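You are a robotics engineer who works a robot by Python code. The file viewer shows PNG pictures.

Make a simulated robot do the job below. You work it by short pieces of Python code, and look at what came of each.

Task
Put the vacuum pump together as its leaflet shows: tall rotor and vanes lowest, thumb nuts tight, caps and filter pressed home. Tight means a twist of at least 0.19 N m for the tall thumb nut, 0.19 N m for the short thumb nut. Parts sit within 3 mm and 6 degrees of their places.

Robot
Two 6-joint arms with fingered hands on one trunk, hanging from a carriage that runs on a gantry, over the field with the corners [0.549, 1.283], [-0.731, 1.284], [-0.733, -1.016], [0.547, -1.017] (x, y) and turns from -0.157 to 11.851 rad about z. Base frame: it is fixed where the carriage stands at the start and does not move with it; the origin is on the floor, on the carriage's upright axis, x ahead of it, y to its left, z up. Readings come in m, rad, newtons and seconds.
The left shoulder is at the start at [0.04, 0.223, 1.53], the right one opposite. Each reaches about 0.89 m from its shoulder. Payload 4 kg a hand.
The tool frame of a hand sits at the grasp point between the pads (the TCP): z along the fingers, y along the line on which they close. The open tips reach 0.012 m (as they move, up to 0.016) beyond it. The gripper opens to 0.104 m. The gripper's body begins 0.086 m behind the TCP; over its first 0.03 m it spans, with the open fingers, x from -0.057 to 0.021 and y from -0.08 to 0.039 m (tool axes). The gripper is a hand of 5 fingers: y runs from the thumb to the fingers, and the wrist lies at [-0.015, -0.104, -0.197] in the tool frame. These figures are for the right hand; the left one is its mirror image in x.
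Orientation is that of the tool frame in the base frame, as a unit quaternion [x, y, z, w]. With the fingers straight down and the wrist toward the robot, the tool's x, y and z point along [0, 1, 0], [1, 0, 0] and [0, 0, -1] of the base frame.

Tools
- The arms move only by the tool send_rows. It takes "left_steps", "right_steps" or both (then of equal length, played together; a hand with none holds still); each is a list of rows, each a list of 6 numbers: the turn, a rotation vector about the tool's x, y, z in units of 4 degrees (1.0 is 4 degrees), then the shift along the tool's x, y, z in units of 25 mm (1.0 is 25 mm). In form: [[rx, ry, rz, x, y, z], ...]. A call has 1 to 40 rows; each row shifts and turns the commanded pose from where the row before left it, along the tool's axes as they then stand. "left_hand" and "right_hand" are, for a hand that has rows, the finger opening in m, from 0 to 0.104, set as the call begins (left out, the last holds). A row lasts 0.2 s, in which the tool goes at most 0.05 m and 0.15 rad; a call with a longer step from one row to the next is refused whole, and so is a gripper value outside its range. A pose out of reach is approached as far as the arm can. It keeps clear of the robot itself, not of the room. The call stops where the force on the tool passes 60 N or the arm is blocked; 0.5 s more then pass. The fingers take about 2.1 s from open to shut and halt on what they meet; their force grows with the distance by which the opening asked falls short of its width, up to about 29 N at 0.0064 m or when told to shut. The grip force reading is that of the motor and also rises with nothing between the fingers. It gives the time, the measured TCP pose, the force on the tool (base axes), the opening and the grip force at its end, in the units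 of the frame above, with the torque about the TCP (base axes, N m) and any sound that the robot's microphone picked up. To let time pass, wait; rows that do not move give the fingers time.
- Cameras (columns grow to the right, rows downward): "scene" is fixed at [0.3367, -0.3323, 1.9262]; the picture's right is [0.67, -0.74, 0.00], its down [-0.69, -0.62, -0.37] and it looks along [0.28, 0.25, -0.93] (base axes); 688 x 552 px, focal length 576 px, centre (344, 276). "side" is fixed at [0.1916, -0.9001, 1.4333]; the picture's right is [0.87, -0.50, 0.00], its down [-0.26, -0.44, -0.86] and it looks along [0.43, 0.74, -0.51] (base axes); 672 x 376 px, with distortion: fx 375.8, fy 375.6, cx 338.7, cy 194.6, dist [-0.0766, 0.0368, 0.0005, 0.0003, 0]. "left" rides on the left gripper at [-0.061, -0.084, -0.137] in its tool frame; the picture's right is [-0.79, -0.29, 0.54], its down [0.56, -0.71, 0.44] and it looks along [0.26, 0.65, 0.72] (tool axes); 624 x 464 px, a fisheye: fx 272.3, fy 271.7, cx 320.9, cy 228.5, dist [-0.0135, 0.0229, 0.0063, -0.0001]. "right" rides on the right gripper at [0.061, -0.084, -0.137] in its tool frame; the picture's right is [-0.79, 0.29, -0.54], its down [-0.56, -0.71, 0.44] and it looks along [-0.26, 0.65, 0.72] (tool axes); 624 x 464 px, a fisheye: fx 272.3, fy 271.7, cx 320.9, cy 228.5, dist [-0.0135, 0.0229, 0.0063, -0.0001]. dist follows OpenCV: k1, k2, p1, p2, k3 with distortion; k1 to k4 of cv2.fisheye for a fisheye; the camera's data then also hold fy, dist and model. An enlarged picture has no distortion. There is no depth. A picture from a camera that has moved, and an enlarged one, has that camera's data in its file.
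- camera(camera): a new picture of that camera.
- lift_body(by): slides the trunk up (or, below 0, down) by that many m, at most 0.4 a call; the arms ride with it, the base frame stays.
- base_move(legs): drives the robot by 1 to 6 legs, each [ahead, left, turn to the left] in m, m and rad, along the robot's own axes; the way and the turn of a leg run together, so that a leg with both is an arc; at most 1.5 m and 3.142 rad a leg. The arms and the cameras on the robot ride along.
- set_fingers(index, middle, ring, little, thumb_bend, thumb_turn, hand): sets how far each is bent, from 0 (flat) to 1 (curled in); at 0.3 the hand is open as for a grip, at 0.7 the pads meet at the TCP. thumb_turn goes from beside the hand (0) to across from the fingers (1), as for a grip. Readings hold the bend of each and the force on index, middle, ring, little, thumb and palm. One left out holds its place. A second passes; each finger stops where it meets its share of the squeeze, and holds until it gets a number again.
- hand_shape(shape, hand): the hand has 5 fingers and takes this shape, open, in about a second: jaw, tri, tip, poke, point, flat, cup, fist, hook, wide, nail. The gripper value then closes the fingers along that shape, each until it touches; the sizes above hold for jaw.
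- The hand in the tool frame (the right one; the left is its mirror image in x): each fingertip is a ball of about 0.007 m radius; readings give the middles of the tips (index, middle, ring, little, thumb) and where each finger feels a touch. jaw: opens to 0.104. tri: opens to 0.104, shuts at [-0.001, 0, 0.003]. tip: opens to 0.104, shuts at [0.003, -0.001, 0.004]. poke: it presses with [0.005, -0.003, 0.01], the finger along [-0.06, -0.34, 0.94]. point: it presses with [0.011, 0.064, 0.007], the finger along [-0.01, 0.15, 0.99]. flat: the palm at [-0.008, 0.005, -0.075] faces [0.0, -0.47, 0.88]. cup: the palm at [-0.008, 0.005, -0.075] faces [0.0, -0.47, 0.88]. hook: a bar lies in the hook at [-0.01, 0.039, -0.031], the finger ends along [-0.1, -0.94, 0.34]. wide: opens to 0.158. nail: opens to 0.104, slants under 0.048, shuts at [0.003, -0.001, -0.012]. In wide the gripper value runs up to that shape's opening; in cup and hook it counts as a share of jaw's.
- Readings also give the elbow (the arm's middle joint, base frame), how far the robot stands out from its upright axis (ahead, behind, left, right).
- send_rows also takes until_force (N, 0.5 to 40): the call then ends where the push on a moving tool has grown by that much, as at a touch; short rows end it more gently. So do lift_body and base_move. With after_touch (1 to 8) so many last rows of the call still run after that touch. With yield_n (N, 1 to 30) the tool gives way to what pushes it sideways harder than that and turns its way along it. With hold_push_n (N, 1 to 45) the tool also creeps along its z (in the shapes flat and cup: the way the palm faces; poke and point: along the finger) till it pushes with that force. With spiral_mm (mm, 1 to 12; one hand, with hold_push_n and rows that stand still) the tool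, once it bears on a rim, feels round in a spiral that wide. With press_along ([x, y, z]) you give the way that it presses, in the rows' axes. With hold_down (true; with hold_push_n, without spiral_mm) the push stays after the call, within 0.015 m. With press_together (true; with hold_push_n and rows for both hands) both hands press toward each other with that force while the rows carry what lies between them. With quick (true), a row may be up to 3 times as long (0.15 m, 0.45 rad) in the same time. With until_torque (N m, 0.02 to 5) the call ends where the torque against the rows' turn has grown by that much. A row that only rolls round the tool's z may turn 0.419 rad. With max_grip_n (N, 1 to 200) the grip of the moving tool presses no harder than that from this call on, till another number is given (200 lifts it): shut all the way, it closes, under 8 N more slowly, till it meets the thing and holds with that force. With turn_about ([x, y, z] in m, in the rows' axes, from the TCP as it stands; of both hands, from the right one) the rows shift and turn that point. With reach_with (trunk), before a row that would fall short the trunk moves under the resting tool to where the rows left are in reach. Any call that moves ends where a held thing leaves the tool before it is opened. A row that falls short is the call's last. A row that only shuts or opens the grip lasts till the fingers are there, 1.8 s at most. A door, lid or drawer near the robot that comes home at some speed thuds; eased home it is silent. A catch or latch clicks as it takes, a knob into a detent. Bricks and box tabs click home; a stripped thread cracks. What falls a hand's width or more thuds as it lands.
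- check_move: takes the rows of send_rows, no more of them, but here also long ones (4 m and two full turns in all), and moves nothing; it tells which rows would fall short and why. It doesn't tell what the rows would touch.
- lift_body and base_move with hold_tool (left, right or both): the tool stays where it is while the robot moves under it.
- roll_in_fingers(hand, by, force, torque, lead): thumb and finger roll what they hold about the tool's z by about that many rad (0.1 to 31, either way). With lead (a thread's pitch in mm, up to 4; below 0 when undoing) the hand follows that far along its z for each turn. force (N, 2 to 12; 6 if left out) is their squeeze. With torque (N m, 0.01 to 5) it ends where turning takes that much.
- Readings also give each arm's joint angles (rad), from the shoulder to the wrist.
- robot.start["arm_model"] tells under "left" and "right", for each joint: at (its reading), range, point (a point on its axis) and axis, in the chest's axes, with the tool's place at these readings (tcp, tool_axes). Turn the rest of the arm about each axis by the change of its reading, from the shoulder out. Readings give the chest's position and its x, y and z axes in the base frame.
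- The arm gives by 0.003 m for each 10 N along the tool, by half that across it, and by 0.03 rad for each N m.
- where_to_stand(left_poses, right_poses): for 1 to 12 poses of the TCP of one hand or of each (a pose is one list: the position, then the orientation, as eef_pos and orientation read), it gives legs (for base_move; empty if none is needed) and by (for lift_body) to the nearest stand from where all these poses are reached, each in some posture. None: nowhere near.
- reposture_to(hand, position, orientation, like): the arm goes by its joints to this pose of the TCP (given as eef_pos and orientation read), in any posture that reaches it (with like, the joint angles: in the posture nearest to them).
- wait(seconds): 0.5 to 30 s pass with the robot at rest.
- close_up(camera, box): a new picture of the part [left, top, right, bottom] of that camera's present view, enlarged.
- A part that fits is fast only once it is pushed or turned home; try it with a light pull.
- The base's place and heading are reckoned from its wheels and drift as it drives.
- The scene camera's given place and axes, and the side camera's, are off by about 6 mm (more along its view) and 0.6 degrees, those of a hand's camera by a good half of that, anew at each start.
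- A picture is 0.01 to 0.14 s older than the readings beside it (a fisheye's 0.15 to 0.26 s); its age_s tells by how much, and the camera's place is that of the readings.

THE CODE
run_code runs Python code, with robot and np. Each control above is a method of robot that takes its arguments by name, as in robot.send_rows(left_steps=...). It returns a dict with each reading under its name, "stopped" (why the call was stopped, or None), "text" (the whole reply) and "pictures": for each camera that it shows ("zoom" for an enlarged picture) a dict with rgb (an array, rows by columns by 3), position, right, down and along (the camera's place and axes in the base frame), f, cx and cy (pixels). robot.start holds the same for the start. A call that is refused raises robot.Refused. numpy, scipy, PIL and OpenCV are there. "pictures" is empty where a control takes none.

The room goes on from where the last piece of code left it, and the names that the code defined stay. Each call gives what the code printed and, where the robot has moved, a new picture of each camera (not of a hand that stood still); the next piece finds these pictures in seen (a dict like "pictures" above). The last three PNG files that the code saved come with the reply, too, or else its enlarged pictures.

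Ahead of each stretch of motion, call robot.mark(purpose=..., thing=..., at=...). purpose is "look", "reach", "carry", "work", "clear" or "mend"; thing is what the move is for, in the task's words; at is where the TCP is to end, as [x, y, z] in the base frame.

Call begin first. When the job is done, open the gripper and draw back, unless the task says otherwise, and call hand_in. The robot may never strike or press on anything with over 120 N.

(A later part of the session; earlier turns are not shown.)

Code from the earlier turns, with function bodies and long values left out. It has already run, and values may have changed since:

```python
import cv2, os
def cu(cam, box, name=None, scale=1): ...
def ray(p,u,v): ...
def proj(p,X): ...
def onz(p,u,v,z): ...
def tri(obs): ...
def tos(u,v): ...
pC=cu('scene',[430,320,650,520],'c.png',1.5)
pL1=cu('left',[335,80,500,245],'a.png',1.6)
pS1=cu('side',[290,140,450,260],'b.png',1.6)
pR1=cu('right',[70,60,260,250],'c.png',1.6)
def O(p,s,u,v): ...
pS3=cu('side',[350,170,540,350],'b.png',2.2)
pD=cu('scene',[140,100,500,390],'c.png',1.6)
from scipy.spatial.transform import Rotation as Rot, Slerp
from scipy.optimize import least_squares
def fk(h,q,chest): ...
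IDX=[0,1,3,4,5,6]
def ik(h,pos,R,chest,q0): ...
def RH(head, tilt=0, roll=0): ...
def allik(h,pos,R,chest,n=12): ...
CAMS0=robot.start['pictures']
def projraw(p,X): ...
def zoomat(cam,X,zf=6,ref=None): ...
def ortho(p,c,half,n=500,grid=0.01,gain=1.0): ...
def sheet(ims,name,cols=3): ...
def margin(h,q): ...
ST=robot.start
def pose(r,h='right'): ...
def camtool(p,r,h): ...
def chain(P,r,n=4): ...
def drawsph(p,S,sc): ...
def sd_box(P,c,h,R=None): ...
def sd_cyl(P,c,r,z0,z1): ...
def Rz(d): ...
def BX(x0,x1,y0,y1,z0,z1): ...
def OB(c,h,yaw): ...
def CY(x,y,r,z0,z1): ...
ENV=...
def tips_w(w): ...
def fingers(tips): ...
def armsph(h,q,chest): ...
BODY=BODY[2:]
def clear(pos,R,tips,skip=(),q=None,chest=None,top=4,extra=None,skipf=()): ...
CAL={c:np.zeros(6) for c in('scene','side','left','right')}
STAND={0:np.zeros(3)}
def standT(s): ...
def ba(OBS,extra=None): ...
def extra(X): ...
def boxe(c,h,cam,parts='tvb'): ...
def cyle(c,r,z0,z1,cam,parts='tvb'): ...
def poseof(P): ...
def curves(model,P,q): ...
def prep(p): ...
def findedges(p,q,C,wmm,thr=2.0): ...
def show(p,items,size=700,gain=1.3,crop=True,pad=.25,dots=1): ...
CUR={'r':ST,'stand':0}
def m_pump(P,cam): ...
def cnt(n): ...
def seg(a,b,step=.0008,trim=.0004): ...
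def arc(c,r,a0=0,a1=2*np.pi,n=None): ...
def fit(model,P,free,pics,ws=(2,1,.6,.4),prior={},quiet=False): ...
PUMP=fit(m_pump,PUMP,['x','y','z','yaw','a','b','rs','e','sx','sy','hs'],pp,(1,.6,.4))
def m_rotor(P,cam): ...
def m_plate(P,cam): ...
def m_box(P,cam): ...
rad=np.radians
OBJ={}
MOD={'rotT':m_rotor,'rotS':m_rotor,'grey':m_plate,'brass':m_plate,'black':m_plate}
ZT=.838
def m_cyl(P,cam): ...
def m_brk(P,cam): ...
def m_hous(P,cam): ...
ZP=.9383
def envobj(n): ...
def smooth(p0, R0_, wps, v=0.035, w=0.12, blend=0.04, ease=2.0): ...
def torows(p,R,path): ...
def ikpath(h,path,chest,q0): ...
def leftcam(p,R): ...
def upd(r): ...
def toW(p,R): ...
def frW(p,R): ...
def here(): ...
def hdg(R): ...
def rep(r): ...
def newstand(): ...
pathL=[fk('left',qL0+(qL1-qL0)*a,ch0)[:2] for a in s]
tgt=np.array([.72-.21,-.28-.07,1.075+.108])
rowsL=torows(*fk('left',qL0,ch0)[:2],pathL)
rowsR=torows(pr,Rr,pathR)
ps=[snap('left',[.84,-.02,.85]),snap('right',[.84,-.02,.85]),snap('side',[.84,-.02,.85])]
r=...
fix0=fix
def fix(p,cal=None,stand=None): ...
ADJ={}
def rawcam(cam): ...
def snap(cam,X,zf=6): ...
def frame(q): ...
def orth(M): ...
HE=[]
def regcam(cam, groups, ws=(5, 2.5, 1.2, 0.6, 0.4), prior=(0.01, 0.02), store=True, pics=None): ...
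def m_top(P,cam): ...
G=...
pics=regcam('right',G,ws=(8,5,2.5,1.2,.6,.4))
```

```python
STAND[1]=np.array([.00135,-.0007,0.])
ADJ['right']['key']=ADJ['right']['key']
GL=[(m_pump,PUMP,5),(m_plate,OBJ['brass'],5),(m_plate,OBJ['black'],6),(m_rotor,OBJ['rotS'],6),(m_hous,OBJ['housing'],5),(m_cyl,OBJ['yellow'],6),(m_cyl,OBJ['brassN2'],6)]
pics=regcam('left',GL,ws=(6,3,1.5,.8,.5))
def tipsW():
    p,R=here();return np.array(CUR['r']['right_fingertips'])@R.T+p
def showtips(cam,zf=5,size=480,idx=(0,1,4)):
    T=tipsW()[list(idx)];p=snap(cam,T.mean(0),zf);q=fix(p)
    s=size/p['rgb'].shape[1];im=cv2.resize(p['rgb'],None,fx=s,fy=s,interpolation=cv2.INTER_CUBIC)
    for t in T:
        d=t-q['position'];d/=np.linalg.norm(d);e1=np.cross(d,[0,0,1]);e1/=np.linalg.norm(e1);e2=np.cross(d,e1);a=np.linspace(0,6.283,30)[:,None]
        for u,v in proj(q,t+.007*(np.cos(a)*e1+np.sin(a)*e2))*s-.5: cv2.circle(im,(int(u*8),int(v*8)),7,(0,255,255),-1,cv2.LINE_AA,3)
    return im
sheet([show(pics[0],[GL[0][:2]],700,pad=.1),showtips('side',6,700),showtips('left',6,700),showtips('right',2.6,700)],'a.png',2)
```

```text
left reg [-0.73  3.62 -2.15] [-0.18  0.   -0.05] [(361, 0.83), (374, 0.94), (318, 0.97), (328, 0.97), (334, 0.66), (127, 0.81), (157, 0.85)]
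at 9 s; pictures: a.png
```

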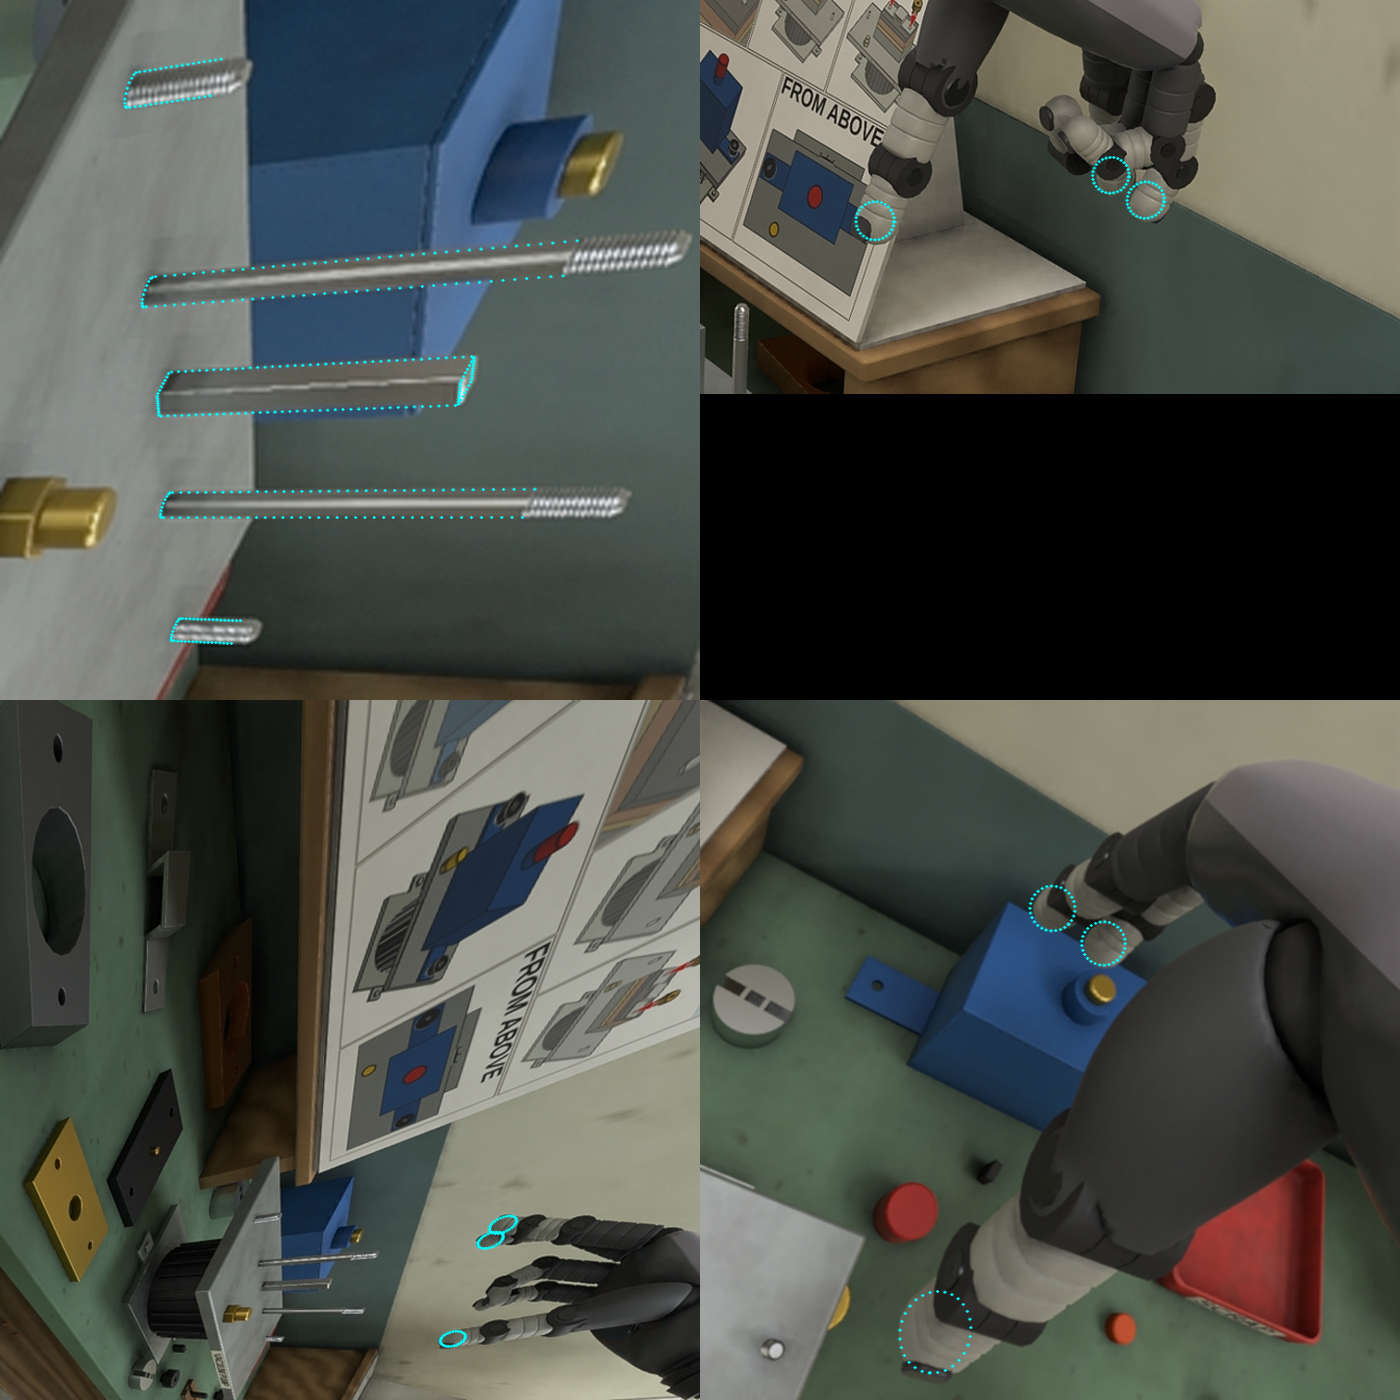

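```python
def chestW():
    c=CUR['r'];Rs,ts=standT(STAND[CUR['stand']]);return Rs@np.array(c['chest position'])+ts,Rs@np.array(c['chest axes']).T
def plan(wps,tips=None,skip=(),extra=None,start=None,chest=None,q0=None,verbose=True,**kw):
    p0,R0_=start or here();path=smooth(p0,R0_,wps,**kw)
    c,Rc=chestW() if chest is None else (np.array(chest),np.eye(3))
    tips=np.array(CUR['r']['right_fingertips']) if tips is None else tips
    fine=[];pp,RR=p0,R0_
    for p,R in path:
        n=int(np.linalg.norm(p-pp)/.008)+1;sl=Slerp([0,1],Rot.from_matrix([RR,R]))
        fine+=[(pp+(p-pp)*(k+1)/n,sl((k+1)/n).as_matrix()) for k in range(n)];pp,RR=p,R
    q=np.array(CUR['r']['right_joint angles'] if q0 is None else q0);worst={};em=0;mg=np.full(6,9.);j6=9
    for i,(p,R) in enumerate(fine):
        q,e=ik('right',Rc.T@(p-c)+c,Rc.T@R,c,q);em=max(em,e);mg=np.minimum(mg,margin('right',q));j6=min(j6,abs(q[5]))
        for d,k,l in clear(p,R,tips,skip,q,c,6,extra):
            if k not in worst or d<worst[k][0]: worst[k]=(d,k,l,round(i/len(fine),2))
    if verbose: print(len(path),'rows ikerr %.4f'%em,'margins',np.round(mg,2),'|j6|>%.2f'%j6,'qend',np.round(q[IDX],2),'\n  ',sorted(worst.values())[:6])
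    plan.worst=min(worst.values())[0];plan.err=em;plan.q=q
    return path
def go(wps,hand=None,minclear=3,tips=None,skip=(),extra=None,v=.035,w=.12,blend=.04,ease=2.0,hold=0,**kw):
    path=plan(wps,tips,skip,extra,v=v,w=w,blend=blend,ease=ease)
    assert plan.worst>=minclear and plan.err<.002,'not clear'
    rows=torows(*here(),path)+[[0.]*6]*hold
    if hand is not None: kw['right_hand']=hand
    r=upd(robot.send_rows(right_steps=rows,**kw));rep(r)
    print('  miss mm',np.round((here()[0]-path[-1][0])*1000,2),'deg',np.round(np.degrees(Rot.from_matrix(here()[1]@path[-1][1].T).as_rotvec()),2))
    return r
def mark(purpose,thing,at): robot.mark(purpose=purpose,thing=thing,at=[round(float(a),4) for a in at])
P=OBJ['rotT'];Rg=RH(-4,-4,5);pg=np.array([P['x'],P['y'],.861])
_=plan([(pg+[-.004,-.008,.11],Rg),(pg,Rg)],tips_w(.062),('rotT',))
_=plan([(pg+[-.004,-.008,.11],Rg),(pg+[0,0,.035],Rg)],tips_w(.104),('rotT',))
```

```text
10 rows ikerr 0.0000 margins [1.38 0.4  0.53 2.49 0.4  2.75] |j6|>0.96 qend [ 0.33  0.    1.21  0.04 -0.96  0.1 ] 
   [(8.5, 'table', 'm', 0.97), (8.7, 'flangeH', 'r', 0.97), (13.9, 'studL', 'arm', 0.97), (14.7, 'studR', 'arm', 0.97), (23.1, 'shelf', 'i', 0.97), (26.2, 'housing', 'l', 0.82)]
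9 rows ikerr 0.0000 margins [1.39 0.4  0.54 2.5  0.41 2.76] |j6|>1.07 qend [ 0.32  0.    1.33  0.03 -1.07  0.1 ] 
   [(23.0, 'housing', 'l', 0.79), (23.4, 'shelf', 'i', 0.96), (28.2, 'plate', 't', 0.75), (30.3, 'legR', 'i', 0.96), (30.3, 'motor', 't', 0.82), (32.9, 'wall', 'm', 0.96)]
at 9 s; pictures: none, as the robot has not moved
```

```python
Rg=RH(-4,-5,5)
mark('reach','tall rotor',pg)
r=upd(robot.hand_shape(shape='jaw',hand='right'))
r=go([(pg+[-.004,-.008,.11],Rg),(pg+[0,0,.032],Rg)],hand=.062,skip=('rotT',),v=.03)
print(r['right_fingertips'])
G=[(m_pump,PUMP,2.5),(m_rotor,OBJ['rotT'],5),(m_hous,OBJ['housing'],3)]
pics=regcam('right',G[1:],ws=(3,1.5,.8,.4),prior=(.002,.004))
sheet([show(p,[g[:2]],600,pad=.3) for p,g in zip(pics,G[1:])]+[showtips('side',6,600),showtips('right',2.6,600)],'a.png',2)
```

```text
10 rows ikerr 0.0000 margins [1.39 0.4  0.54 2.5  0.4  2.76] |j6|>1.08 qend [ 0.33  0.    1.31  0.04 -1.08  0.1 ] 
   [(23.5, 'shelf', 'i', 0.97), (25.4, 'housing', 'l', 0.78), (28.0, 'plate', 't', 0.78), (29.7, 'motor', 't', 0.81), (30.4, 'legR', 'i', 0.97), (32.7, 'wall', 'm', 0.97)]
t 12.6 stop:None W [ 0.8004 -0.1843  0.8922] [-3.76 -4.88  5.2 ] F [0.3, -0.3, 0.7] M [-0.01, 0.0, 0.03] w 0.0622 ff [0.1, 0.1, 0.0, 0.0, 0.1, 0.0]
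  > right joints allow a turn about the tool's z of: [1.745, -1.396]
  miss mm [-0.32  1.12 -0.8 ] deg [ 0.19 -0.14  0.23]
[[0.009, 0.0371, 0.0037], [-0.0102, 0.0382, 0.0041], [-0.0294, 0.0375, -0.0002], [-0.0495, 0.0377, -0.0122], [0.0004, -0.0388, 0.0027]]
right reg [-0.34 -0.67 -0.09] [ 0.   -0.19 -0.1 ] [(349, 0.99), (93, 0.81)]
at 13 s; pictures: scene, right, side, a.png
```

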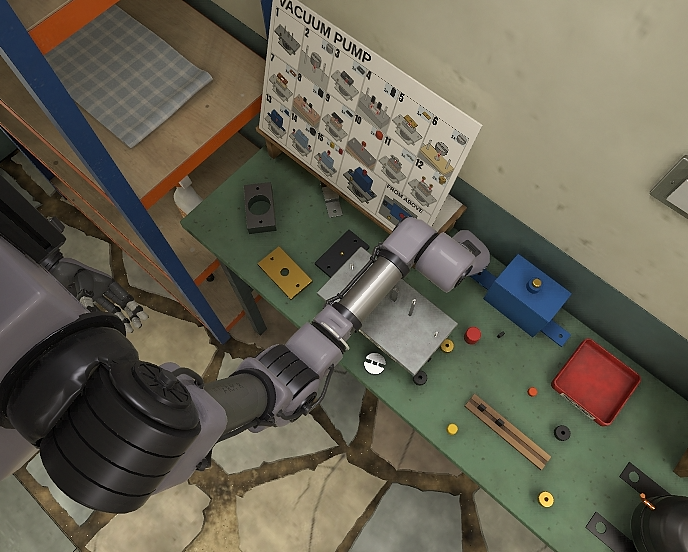

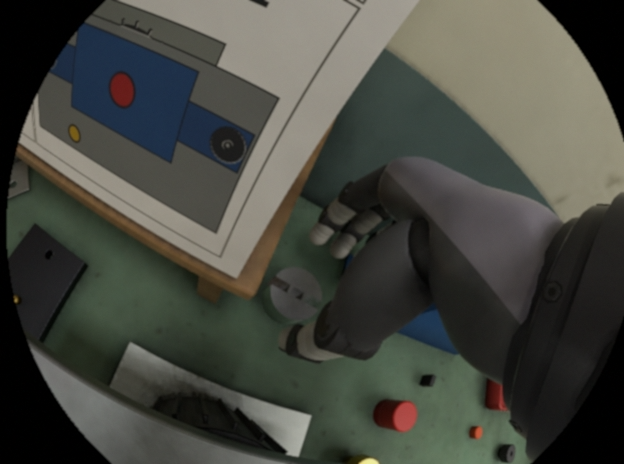

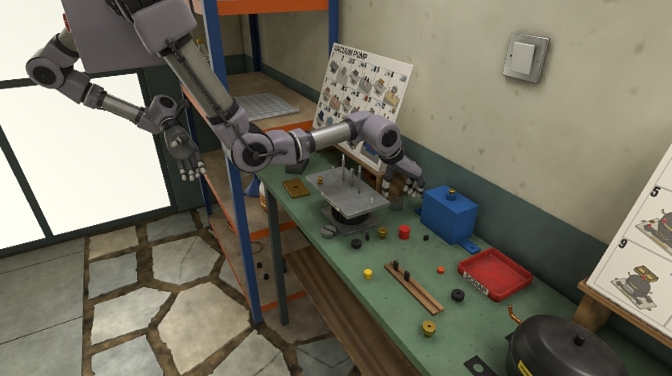

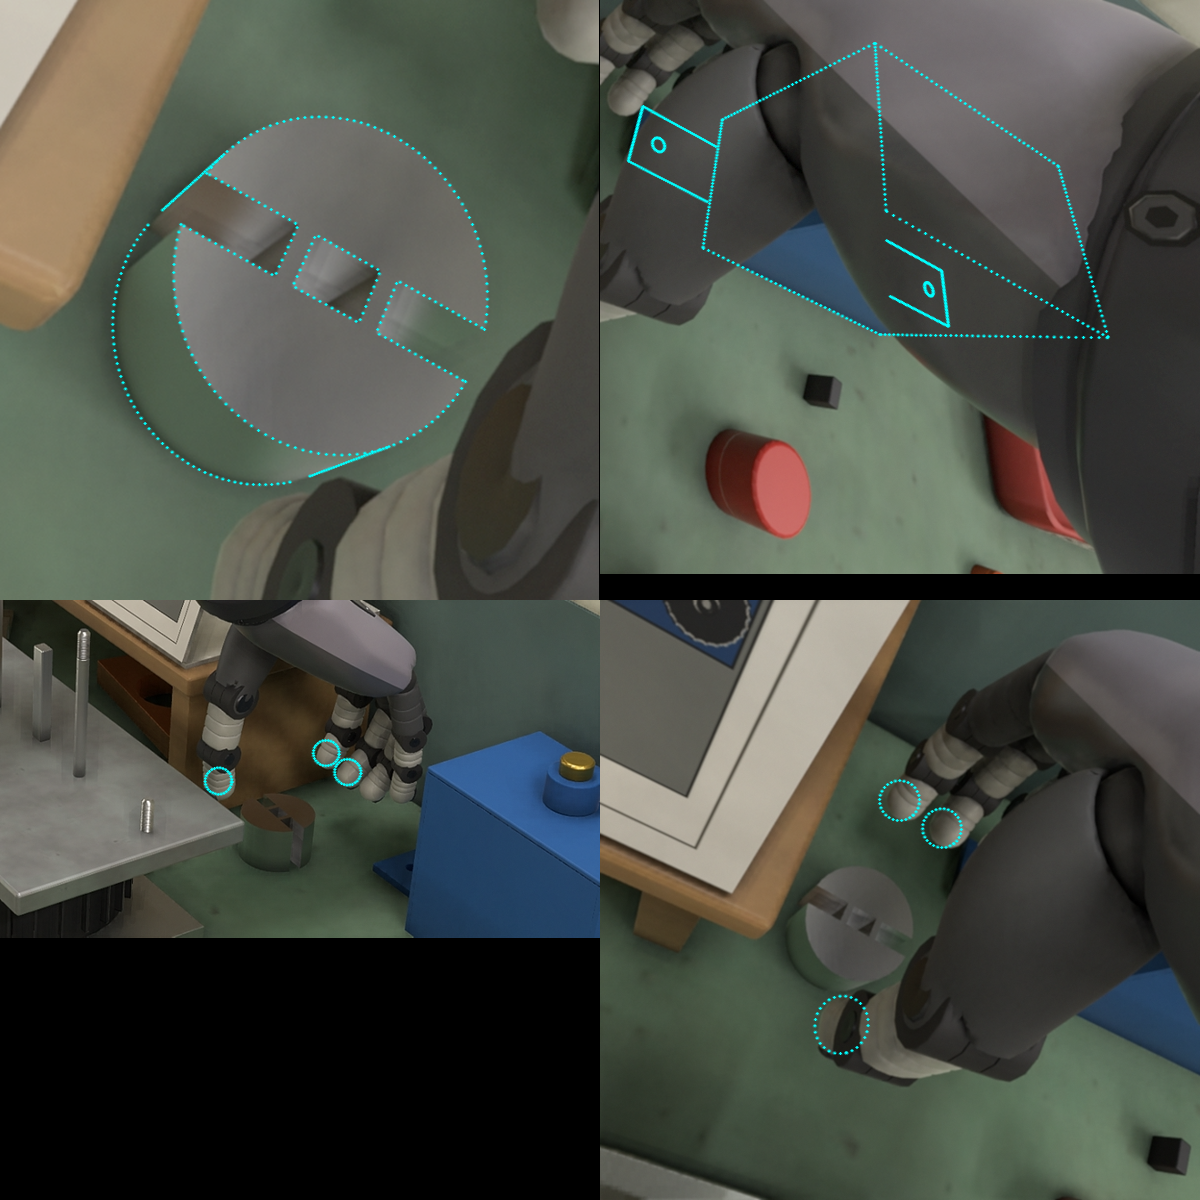

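```python
def grip(w,n=1,**kw):
    r=upd(robot.send_rows(right_steps=[[0.]*6]*n,right_hand=w,**kw));rep(r);print('  tips',r['right_fingertips'],'grip',r['right_finger_force'],'bend',r['right_bend']);return r
r=go([(pg+[0,0,0],Rg)],skip=('rotT',),v=.02,ease=1.5)
if not r['stopped']: r=grip(.028)
print([k for k in r if 'touch' in k], r['text'])
```

```text
4 rows ikerr 0.0000 margins [1.48 0.4  1.16 2.82 0.94 2.91] |j6|>0.97 qend [ 0.34  0.    1.2   0.04 -0.97  0.1 ] 
   [(7.7, 'table', 'm', 0.83), (8.2, 'flangeH', 'r', 0.83), (16.5, 'studL', 'arm', 0.83), (18.2, 'studR', 'arm', 0.83), (22.8, 'shelf', 'i', 0.0), (26.3, 'housing', 'palm', 0.83)]
t 13.8 stop:None W [ 0.8019 -0.1875  0.8623] [-4.24 -5.21  4.84] F [0.4, -0.7, 0.2] M [-0.02, 0.01, -0.02] w 0.0622 ff [0.0, 0.0, 0.0, 0.0, 0.0, 0.0]
  > right joints allow a turn about the tool's z of: [1.396, -1.222]
  miss mm [ 1.18 -2.08  1.3 ] deg [-0.15  0.22 -0.23]
t 15.3 stop:None W [ 0.802  -0.1877  0.8624] [-4.34 -5.13  4.76] F [-0.4, 0.2, 1.9] M [-0.01, -0.07, -0.02] w 0.0288 ff [15.0, 8.4, 0.0, 0.1, 22.9, 0.0]
  > right joints allow a turn about the tool's z of: [1.396, -1.222]
  tips [[0.0082, 0.0238, 0.0041], [-0.0102, 0.0239, 0.0041], [-0.0273, 0.0165, 0.0003], [-0.0474, 0.018, -0.0124], [-0.0015, -0.0231, 0.0027]] grip 17.2 bend [0.57, 0.57, 0.62, 0.62, 0.57, 1.0]
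['right_touch'] t: 15.3
left_eef_pos: [0.3029, 0.1705, 0.9664]
left_orientation: [0.252, 0.686, -0.677, 0.094]
left_wrist_force: [-0.4, -0.1, -0.1]
left_mean force: [0.19, -0.03, -0.05]
left_moment: [-0.03, -0.04, 0.0]
left_width: 0.1037
left_finger_force: 0.0
left_shape: jaw
left_bend: [0.3, 0.3, 0.3, 0.3, 0.3, 0.98]
left_finger forces: [0.0, 0.1, 0.0, 0.0, 0.0, 0.0]
left_fingertips: [[-0.0107, 0.0586, 0.0023], [0.0095, 0.0595, 0.0039], [0.0309, 0.0587, -0.0003], [0.0546, 0.055, -0.0182], [0.0002, -0.0594, 0.0021]]
left_joint angles: [-0.948, 0.422, 0.0, 1.948, -1.698, 1.005, -2.552]
left_elbow: [0.017, 0.4355, 1.2136]
right_eef_pos: [0.8007, -0.187, 0.8624]
right_orientation: [0.733, 0.677, 0.0, -0.061]
right_wrist_force: [-0.4, 0.2, 1.9]
right_mean force: [-0.32, 0.17, 0.08]
right_moment: [-0.01, -0.07, -0.02]
right_width: 0.0288
right_finger_force: 17.2
right_shape: jaw
right_bend: [0.57, 0.57, 0.62, 0.62, 0.57, 1.0]
right_finger forces: [15.0, 8.4, 0.0, 0.1, 22.9, 0.0]
right_fingertips: [[0.0082, 0.0238, 0.0041], [-0.0102, 0.0239, 0.0041], [-0.0273, 0.0165, 0.0003], [-0.0474, 0.018, -0.0124], [-0.0015, -0.0231, 0.0027]]
right_touch: [[0.0058, 0.0205, 0.004], [-0.0077, 0.0201, 0.004], -, -, [-0.0011, -0.0182, 0.0026]]
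right_joint angles: [0.342, 0.002, 0.0, 1.196, 0.03, -0.977, 0.103]
right_elbow: [0.4013, -0.1497, 1.1085]
right joints allow a turn about the tool's z of: [1.396, -1.222]
trunk travel left (down, up): [-0.595, 0.205]
robot x, y, heading: [0.2172, 0.0665, 0.007]
stands out: [0.643, 0.275, 0.431, 0.333]
chest position: [0.2173, 0.0728, 1.4217]
chest axes: [[1.0, 0.006, 0.0], [-0.006, 1.0, 0.0], [0.0, 0.0, 1.0]]
at 15 s; pictures: scene, right, side
```

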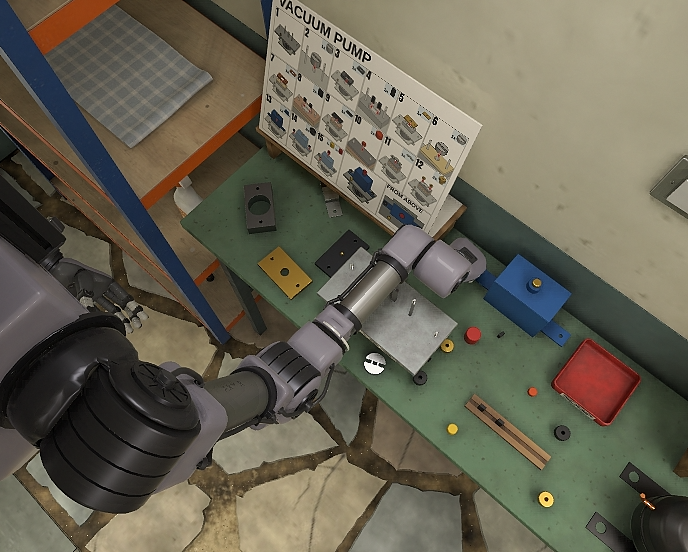

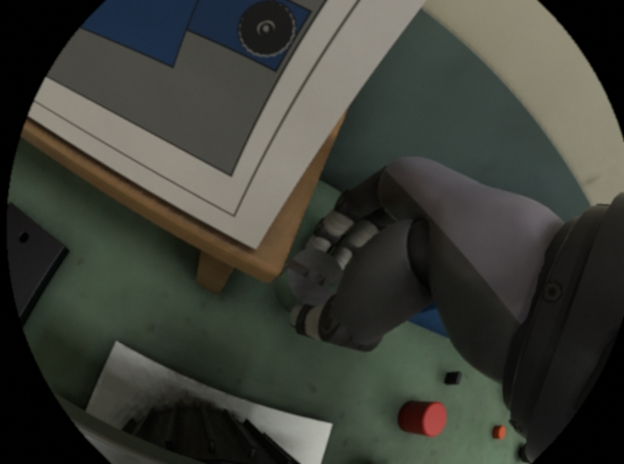

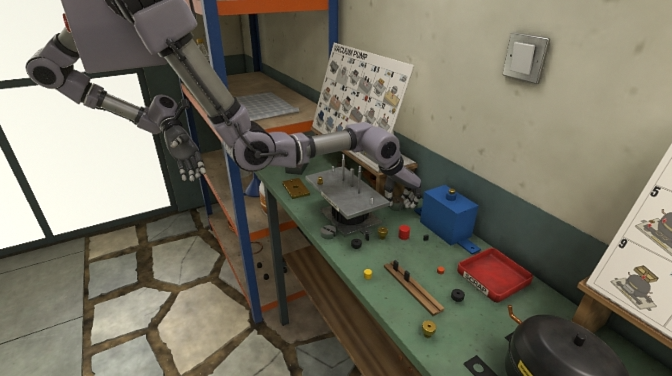

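```python
def rel(P):
    t,R=poseof(P);p,Rt=here();return Rt.T@(t-p),Rt.T@R
def asP(P,t,R):
    yaw=np.arctan2(R[1,0]-R[0,1],R[0,0]+R[1,1]);rv=Rot.from_matrix(R@Rz(np.degrees(yaw)).T).as_rotvec()
    return dict(P,x=float(t[0]),y=float(t[1]),z=float(t[2]),yaw=float(yaw),rx=float(rv[0]),ry=float(rv[1]))
def held(P,H):
    p,Rt=here();return asP(P,p+Rt@H[0],Rt@H[1])
def toolfor(H,t,yaw=0.):
    Rt=Rz(yaw)@H[1].T;return np.array(t)-Rt@H[0],Rt
def heldsph(P,H):
    S=[]
    if 'r' in P:
        r=min(P['r'],.004)
        for a in np.arange(0,6.28,.4):
            for z in(-r,-P['h']+r): S.append([(P['r']-r)*np.cos(a),(P['r']-r)*np.sin(a),z,r])
    else:
        r=min(P['hw'],.002)
        for x in np.linspace(-P['hw']+r,P['hw']-r,max(2,int(P['hw']/.004))):
            for y in np.linspace(-P['hl']+r,P['hl']-r,max(2,int(P['hl']/.003))):
                for z in(-r,-P.get('h',.002)+r): S.append([x,y,z,r])
    S=np.array(S);S[:,:3]=S[:,:3]@H[1].T+H[0];return S
F6=['x','y','z','yaw','rx','ry']
P=OBJ['rotT'];P['h']=.0256
ps=[snap('right',poseof(P)[0],5),snap('side',poseof(P)[0],6)]
P1=fit(m_rotor,P,['x','y','yaw'],ps,(2.5,1.5,.8,.4))
sheet([show(p,[(m_rotor,P1)],600,pad=.3,gain=1.6) for p in ps],'a.png',2)
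H=rel(P1);print(H[0])
SH=poseof(PUMP)[0]+[PUMP['e'],0,0];SH[2]=ZP;YAW=np.degrees(PUMP['yaw']);print(SH,YAW)
ENV.pop('rotT')
ph,Rh=toolfor(H,SH+[0,0,.0505+.006+P['h']],YAW);p0,R0n=here()
wps=[(p0+[-.004,-.003,.12],R0n),(ph+[.075,-.005,.025],Rh),(ph+[0,0,.012],Rh),(ph,Rh)]
_=plan(wps,extra=heldsph(P1,H),skip=('table',),v=.03)
```

```text
{'x': 804.07, 'y': -185.86, 'yaw': -3.24} [('right', 226, 0.86), ('side', 337, 0.46)]
[ 0.0021  0.0018 -0.0011]
[ 0.6617 -0.163   0.9383] -0.13176422148332131
12 rows ikerr 0.0000 margins [1.18 0.32 0.36 2.83 0.36 2.89] |j6|>1.00 qend [ 0.03 -0.08  2.14 -0.02 -1.61  0.03] 
   [(9.7, 'studR', 'r', 0.97), (10.7, 'shaft', 'held', 0.97), (17.1, 'studL', 'held', 0.97), (19.5, 'shelf', 'held', 0.2), (23.2, 'flangeH', 'r', 0.0), (23.3, 'leaflet', 'held', 0.53)]
at 15 s; pictures: a.png
```

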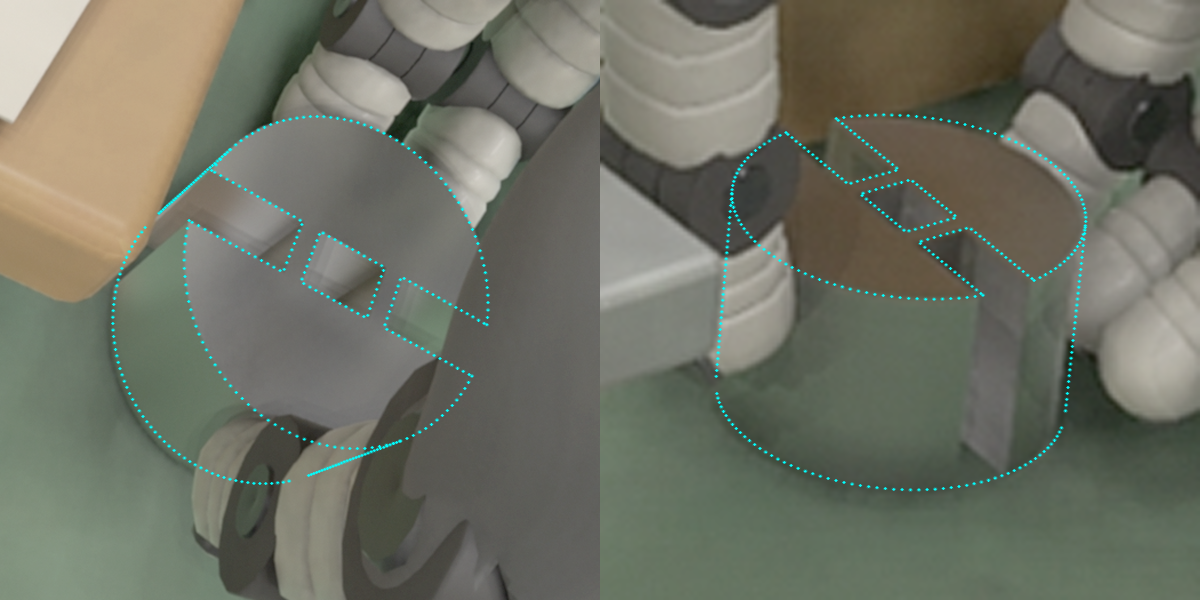

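```python
mark('carry','tall rotor',ph-[0,0,.0565])
r=go(wps,extra=heldsph(P1,H),skip=('table',),v=.03)
P2=held(P1,H)
pr_=regcam('right',[(m_pump,PUMP,2.5)],ws=(3,1.5,.8,.4),prior=(.002,.004))
pl_=regcam('left',GL[:4],ws=(1.5,.8,.5))
ps=[snap('right',poseof(P2)[0]-[0,0,.015],4),snap('side',poseof(P2)[0]-[0,0,.02],6),snap('left',poseof(P2)[0]-[0,0,.02],9)]
P3=fit(m_rotor,P2,F6,ps,(2.5,1.5,.8,.4))
sheet([show(p,[(m_rotor,P3),(m_pump,PUMP)],700,crop=False,gain=1.4) for p in ps]+[show(pr_[0],[(m_pump,PUMP)],700,crop=False)],'a.png',2)
```

```text
12 rows ikerr 0.0000 margins [1.18 0.32 0.36 2.83 0.36 2.89] |j6|>1.00 qend [ 0.03 -0.08  2.14 -0.02 -1.61  0.03] 
   [(9.7, 'studR', 'r', 0.97), (10.7, 'shaft', 'held', 0.97), (17.1, 'studL', 'held', 0.97), (19.5, 'shelf', 'held', 0.2), (23.2, 'flangeH', 'r', 0.0), (23.3, 'leaflet', 'held', 0.53)]
t 18.2 stop:None W [ 0.6577 -0.1644  1.0201] [-1.08 -5.07  4.82] F [0.4, -1.1, -1.7] M [-0.01, -0.01, 0.02] w 0.0306 ff [5.8, 2.9, 0.0, 0.0, 8.0, 0.0]
  > right joints allow a turn about the tool's z of: [0.175, -1.571]
  miss mm [-2.04  0.55  0.85] deg [ 0.06 -0.06  0.14]
right reg [ 7.98 -3.29 -0.27] [0.06 2.1  1.52] [(187, 0.71)]
left reg [ 1.05 -0.8   7.93] [ 0.78  0.49 -0.04] [(368, 0.76), (164, 0.66), (88, 0.39), (317, 0.92)]
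{'x': 660.36, 'y': -163.32, 'z': 1020.93, 'yaw': -6.03, 'rx': -0.61, 'ry': -0.15} [('right', 160, 0.67), ('side', 265, 0.43), ('left', 141, 0.5)]
at 18 s; pictures: scene, right, side, a.png
```

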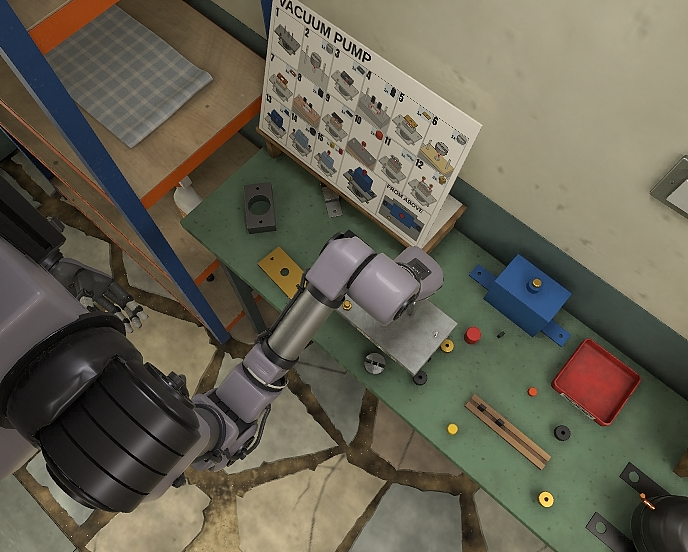

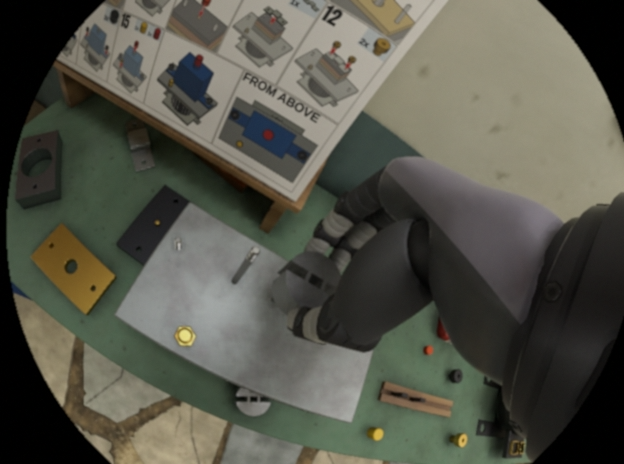

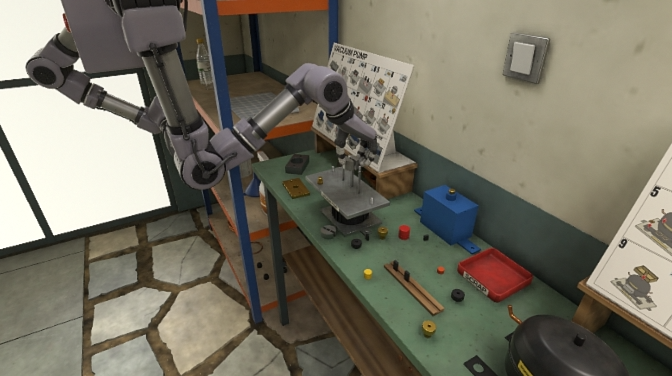

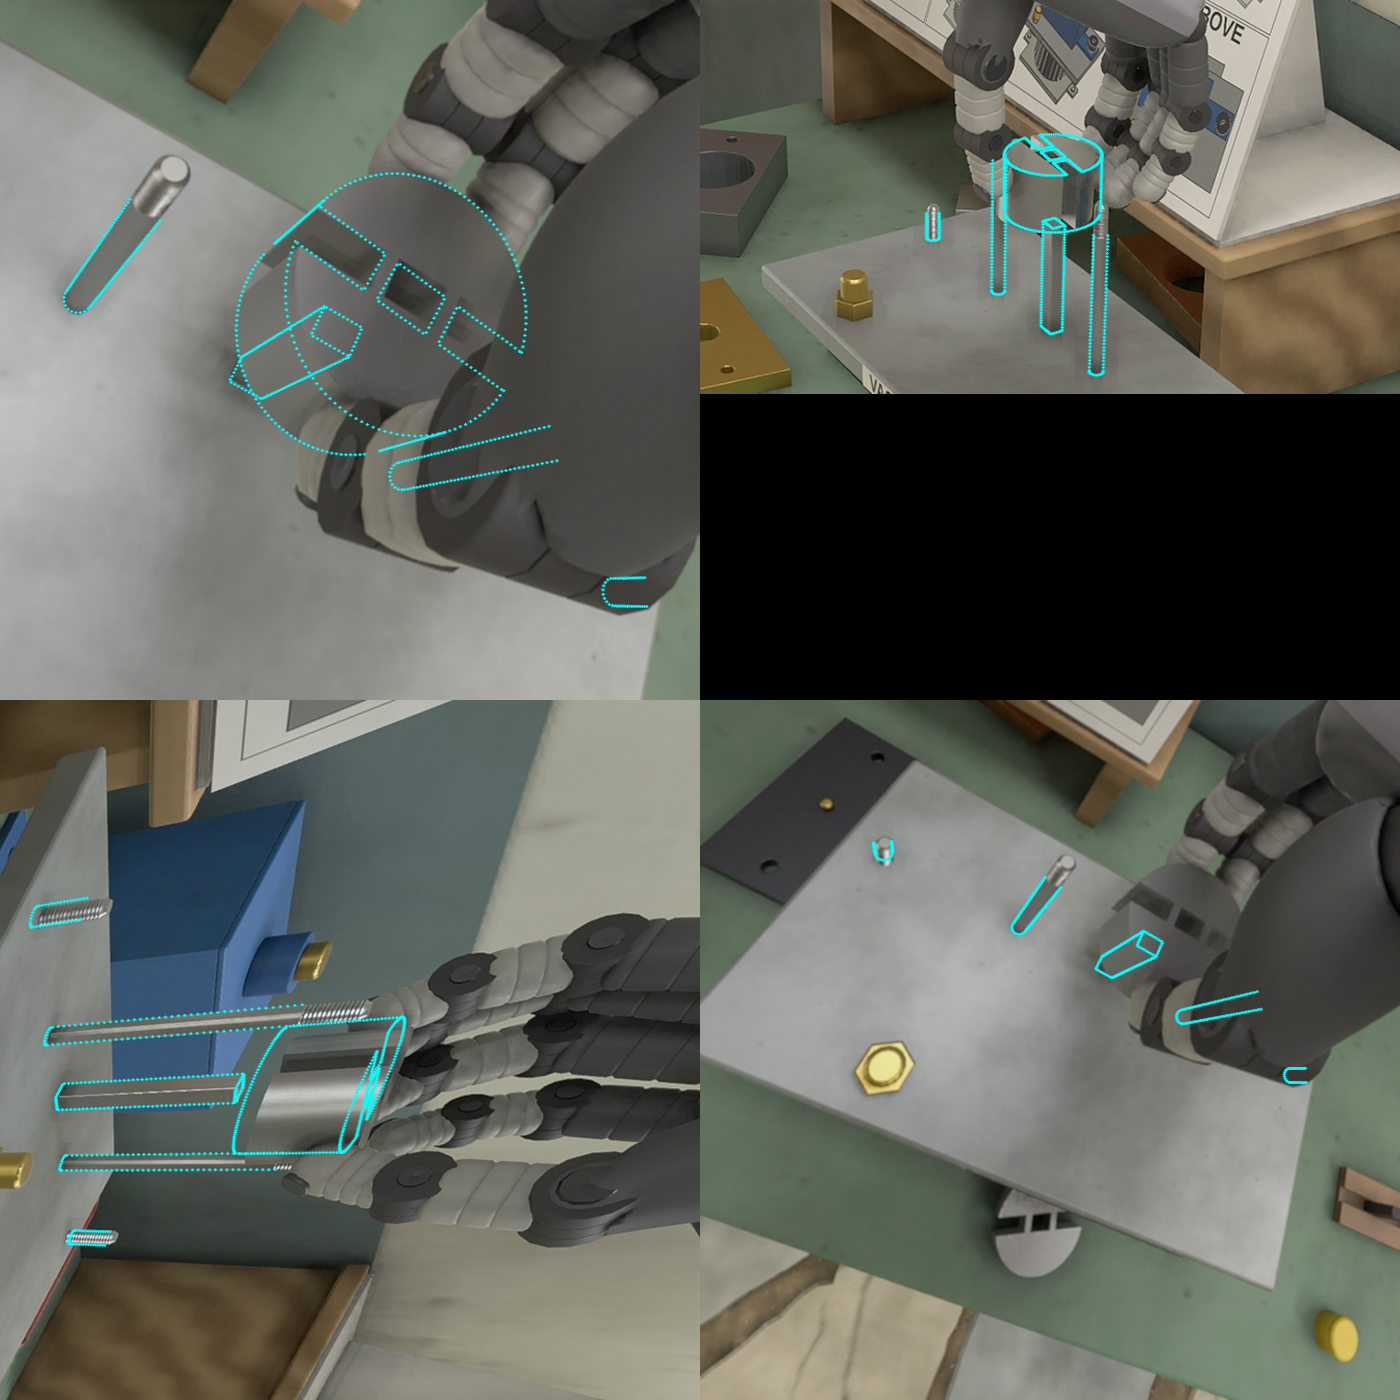

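```python
OCC={'held':None,'env':['plate','shelf','leaflet','housing','motor'],'margin':.002}
def handW():
    p,R=here();S=np.vstack([BODY[:51],fingers(np.array(CUR['r']['right_fingertips']))[0]]);S=S.copy();S[:,:3]=S[:,:3]@R.T+p
    c,Rc=chestW();A=armsph('right',np.array(CUR['r']['right_joint angles']),c);A[:,:3]=(A[:,:3]-c)@Rc.T+c
    return S,A
def occluded(q,X,own=False):
    o=q['position'];D=X-o;L=np.linalg.norm(D,axis=1);D=D/L[:,None]
    S,A=handW();S[:,3]+=OCC['margin']
    if q['cam']!='right': S=np.vstack([S,A])
    if OCC['held'] is not None and not own: S=np.vstack([S,OCC['held']])
    C=S[:,:3]-o;t=D@C.T;d2=(C*C).sum(1)[None]-t*t
    occ=((d2<S[:,3]**2)&(t>0)&(t<L[:,None]+.002)).any(1)
    s=np.r_[np.arange(.002,.03,.002),np.arange(.03,.25,.005)];Pp=(X[:,None]-D[:,None]*s[None,:,None]);inr=s[None]<L[:,None]
    for k in OCC['env']:
        if k in ENV: occ|=((ENV[k](Pp.reshape(-1,3)).reshape(len(X),-1)<-.0012)&inr).any(1)
    return occ
findedges0=findedges
def findedges(p,q,C,wmm,thr=2.0):
    e,n,ok,ppm=findedges0(p,q,C,wmm,thr)
    if p.get('t')==CUR['r']['t']: ok&=~occluded(q,np.vstack(C),OCC.get('own',False))
    return e,n,ok,ppm
snap0=snap
def snap(cam,X,zf=6):
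    p=snap0(cam,X,zf);p['t']=CUR['r']['t'];return p
def fitheld(m,P,free,ps,ws=(2.5,1.5,.8,.4),**kw):
    OCC['own']=True
    try: return fit(m,P,free,ps,ws,**kw)
    finally: OCC['own']=False
def absorb(h):
    a=h['a'];t,R=h['tool'];Rs,ts=standT(STAND[h['stand']])
    return np.r_[R.T@(Rs.T@(a['pose'][0]-ts)-a['nom'][0]),Rot.from_matrix(R.T@Rs.T@a['pose'][1]@a['nom'][1].T@R).as_rotvec()]
HE=HE[:3];ADJ.clear()
for h in HE:print(h['cam'],absorb(h)[:3]*1000,np.degrees(absorb(h)[3:]))
CAL['left']=absorb(HE[1])
def visible(cam,names,maxn=9):
    q=fix(rawcam(cam));G=[]
    for n in names:
        m,P=(m_pump,PUMP) if n=='pump' else (MOD[n],OBJ[n]);X=np.vstack(curves(m,P,q))
        if ((X-q['position'])@q['along']).min()<.02: continue
        uv=projraw(q,X);ok=(np.hypot(uv[:,0]-321,uv[:,1]-228)<300)&(uv[:,1]>8)&(uv[:,1]<456)&~occluded(q,X)
        if ok.mean()>.4:
            ext=(uv[ok].max(0)-uv[ok].min(0)).max();G.append((m,P,float(np.clip(624/(ext*1.3+14),2.5,9)),n))
    return G[:maxn]
TABLE=['grey','brass','black','rotS','housing','bracket','red','yellow','blackN1','blackN2','brassN1','brassN2','orange']
def reg(cam,names=None,ws=(2.5,1.2,.6,.4),name=None,**kw):
    G=visible(cam,names or ['pump']+TABLE);print([g[3] for g in G]);pics=regcam(cam,[g[:3] for g in G],ws=ws,**kw)
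    if name: sheet([show(p,[g[:2]],360,pad=.1) for p,g in zip(pics,G)],name,4)
    return pics
OCC['held']=np.array([np.r_[poseof(P2)[0]-[0,0,.013],.026]])
reg('right',name='b.png');reg('left')
ps=[snap('right',poseof(P2)[0]-[0,0,.015],5),snap('side',poseof(P2)[0]-[0,0,.02],6),snap('left',poseof(P2)[0]-[0,0,.02],12)]
P3=fitheld(m_rotor,dict(P2,yaw=rad(-5)),F6,ps)
sheet([show(p,[(m_rotor,P3)],700,pad=.3,gain=1.4) for p in ps],'a.png',2)
```

```text
right [-1.0361  1.0143  0.6983] [ 0.0066 -0.1376  0.0197]
left [ 3.6525 -0.2525 -3.6122] [ 0.2488 -0.1166  0.0183]
right [-1.6186  0.6477 -0.4488] [-0.2211 -0.1688  0.1375]
['grey', 'brass', 'black', 'rotS', 'bracket', 'yellow', 'brassN2', 'orange']
right reg [-1.05 -1.49  0.76] [ 0.12 -0.07  0.07] [(416, 0.93), (340, 0.79), (211, 0.83), (232, 0.93), (403, 0.91), (126, 0.97), (129, 0.67), (109, 0.72)]
['pump', 'brass', 'black', 'rotS', 'housing', 'yellow', 'blackN1', 'blackN2', 'brassN2']
left reg [-0.11 -0.14  0.18] [ 0.    0.04 -0.01] [(328, 0.79), (377, 0.91), (318, 0.97), (321, 0.93), (233, 0.79), (127, 0.85), (157, 0.75), (88, 0.97), (157, 0.57)]
{'x': 658.12, 'y': -164.08, 'z': 1021.82, 'yaw': -2.34, 'rx': 0.68, 'ry': 2.35} [('right', 205, 0.85), ('side', 273, 0.41), ('left', 121, 0.6)]
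at 18 s; pictures: b.png, a.png
```

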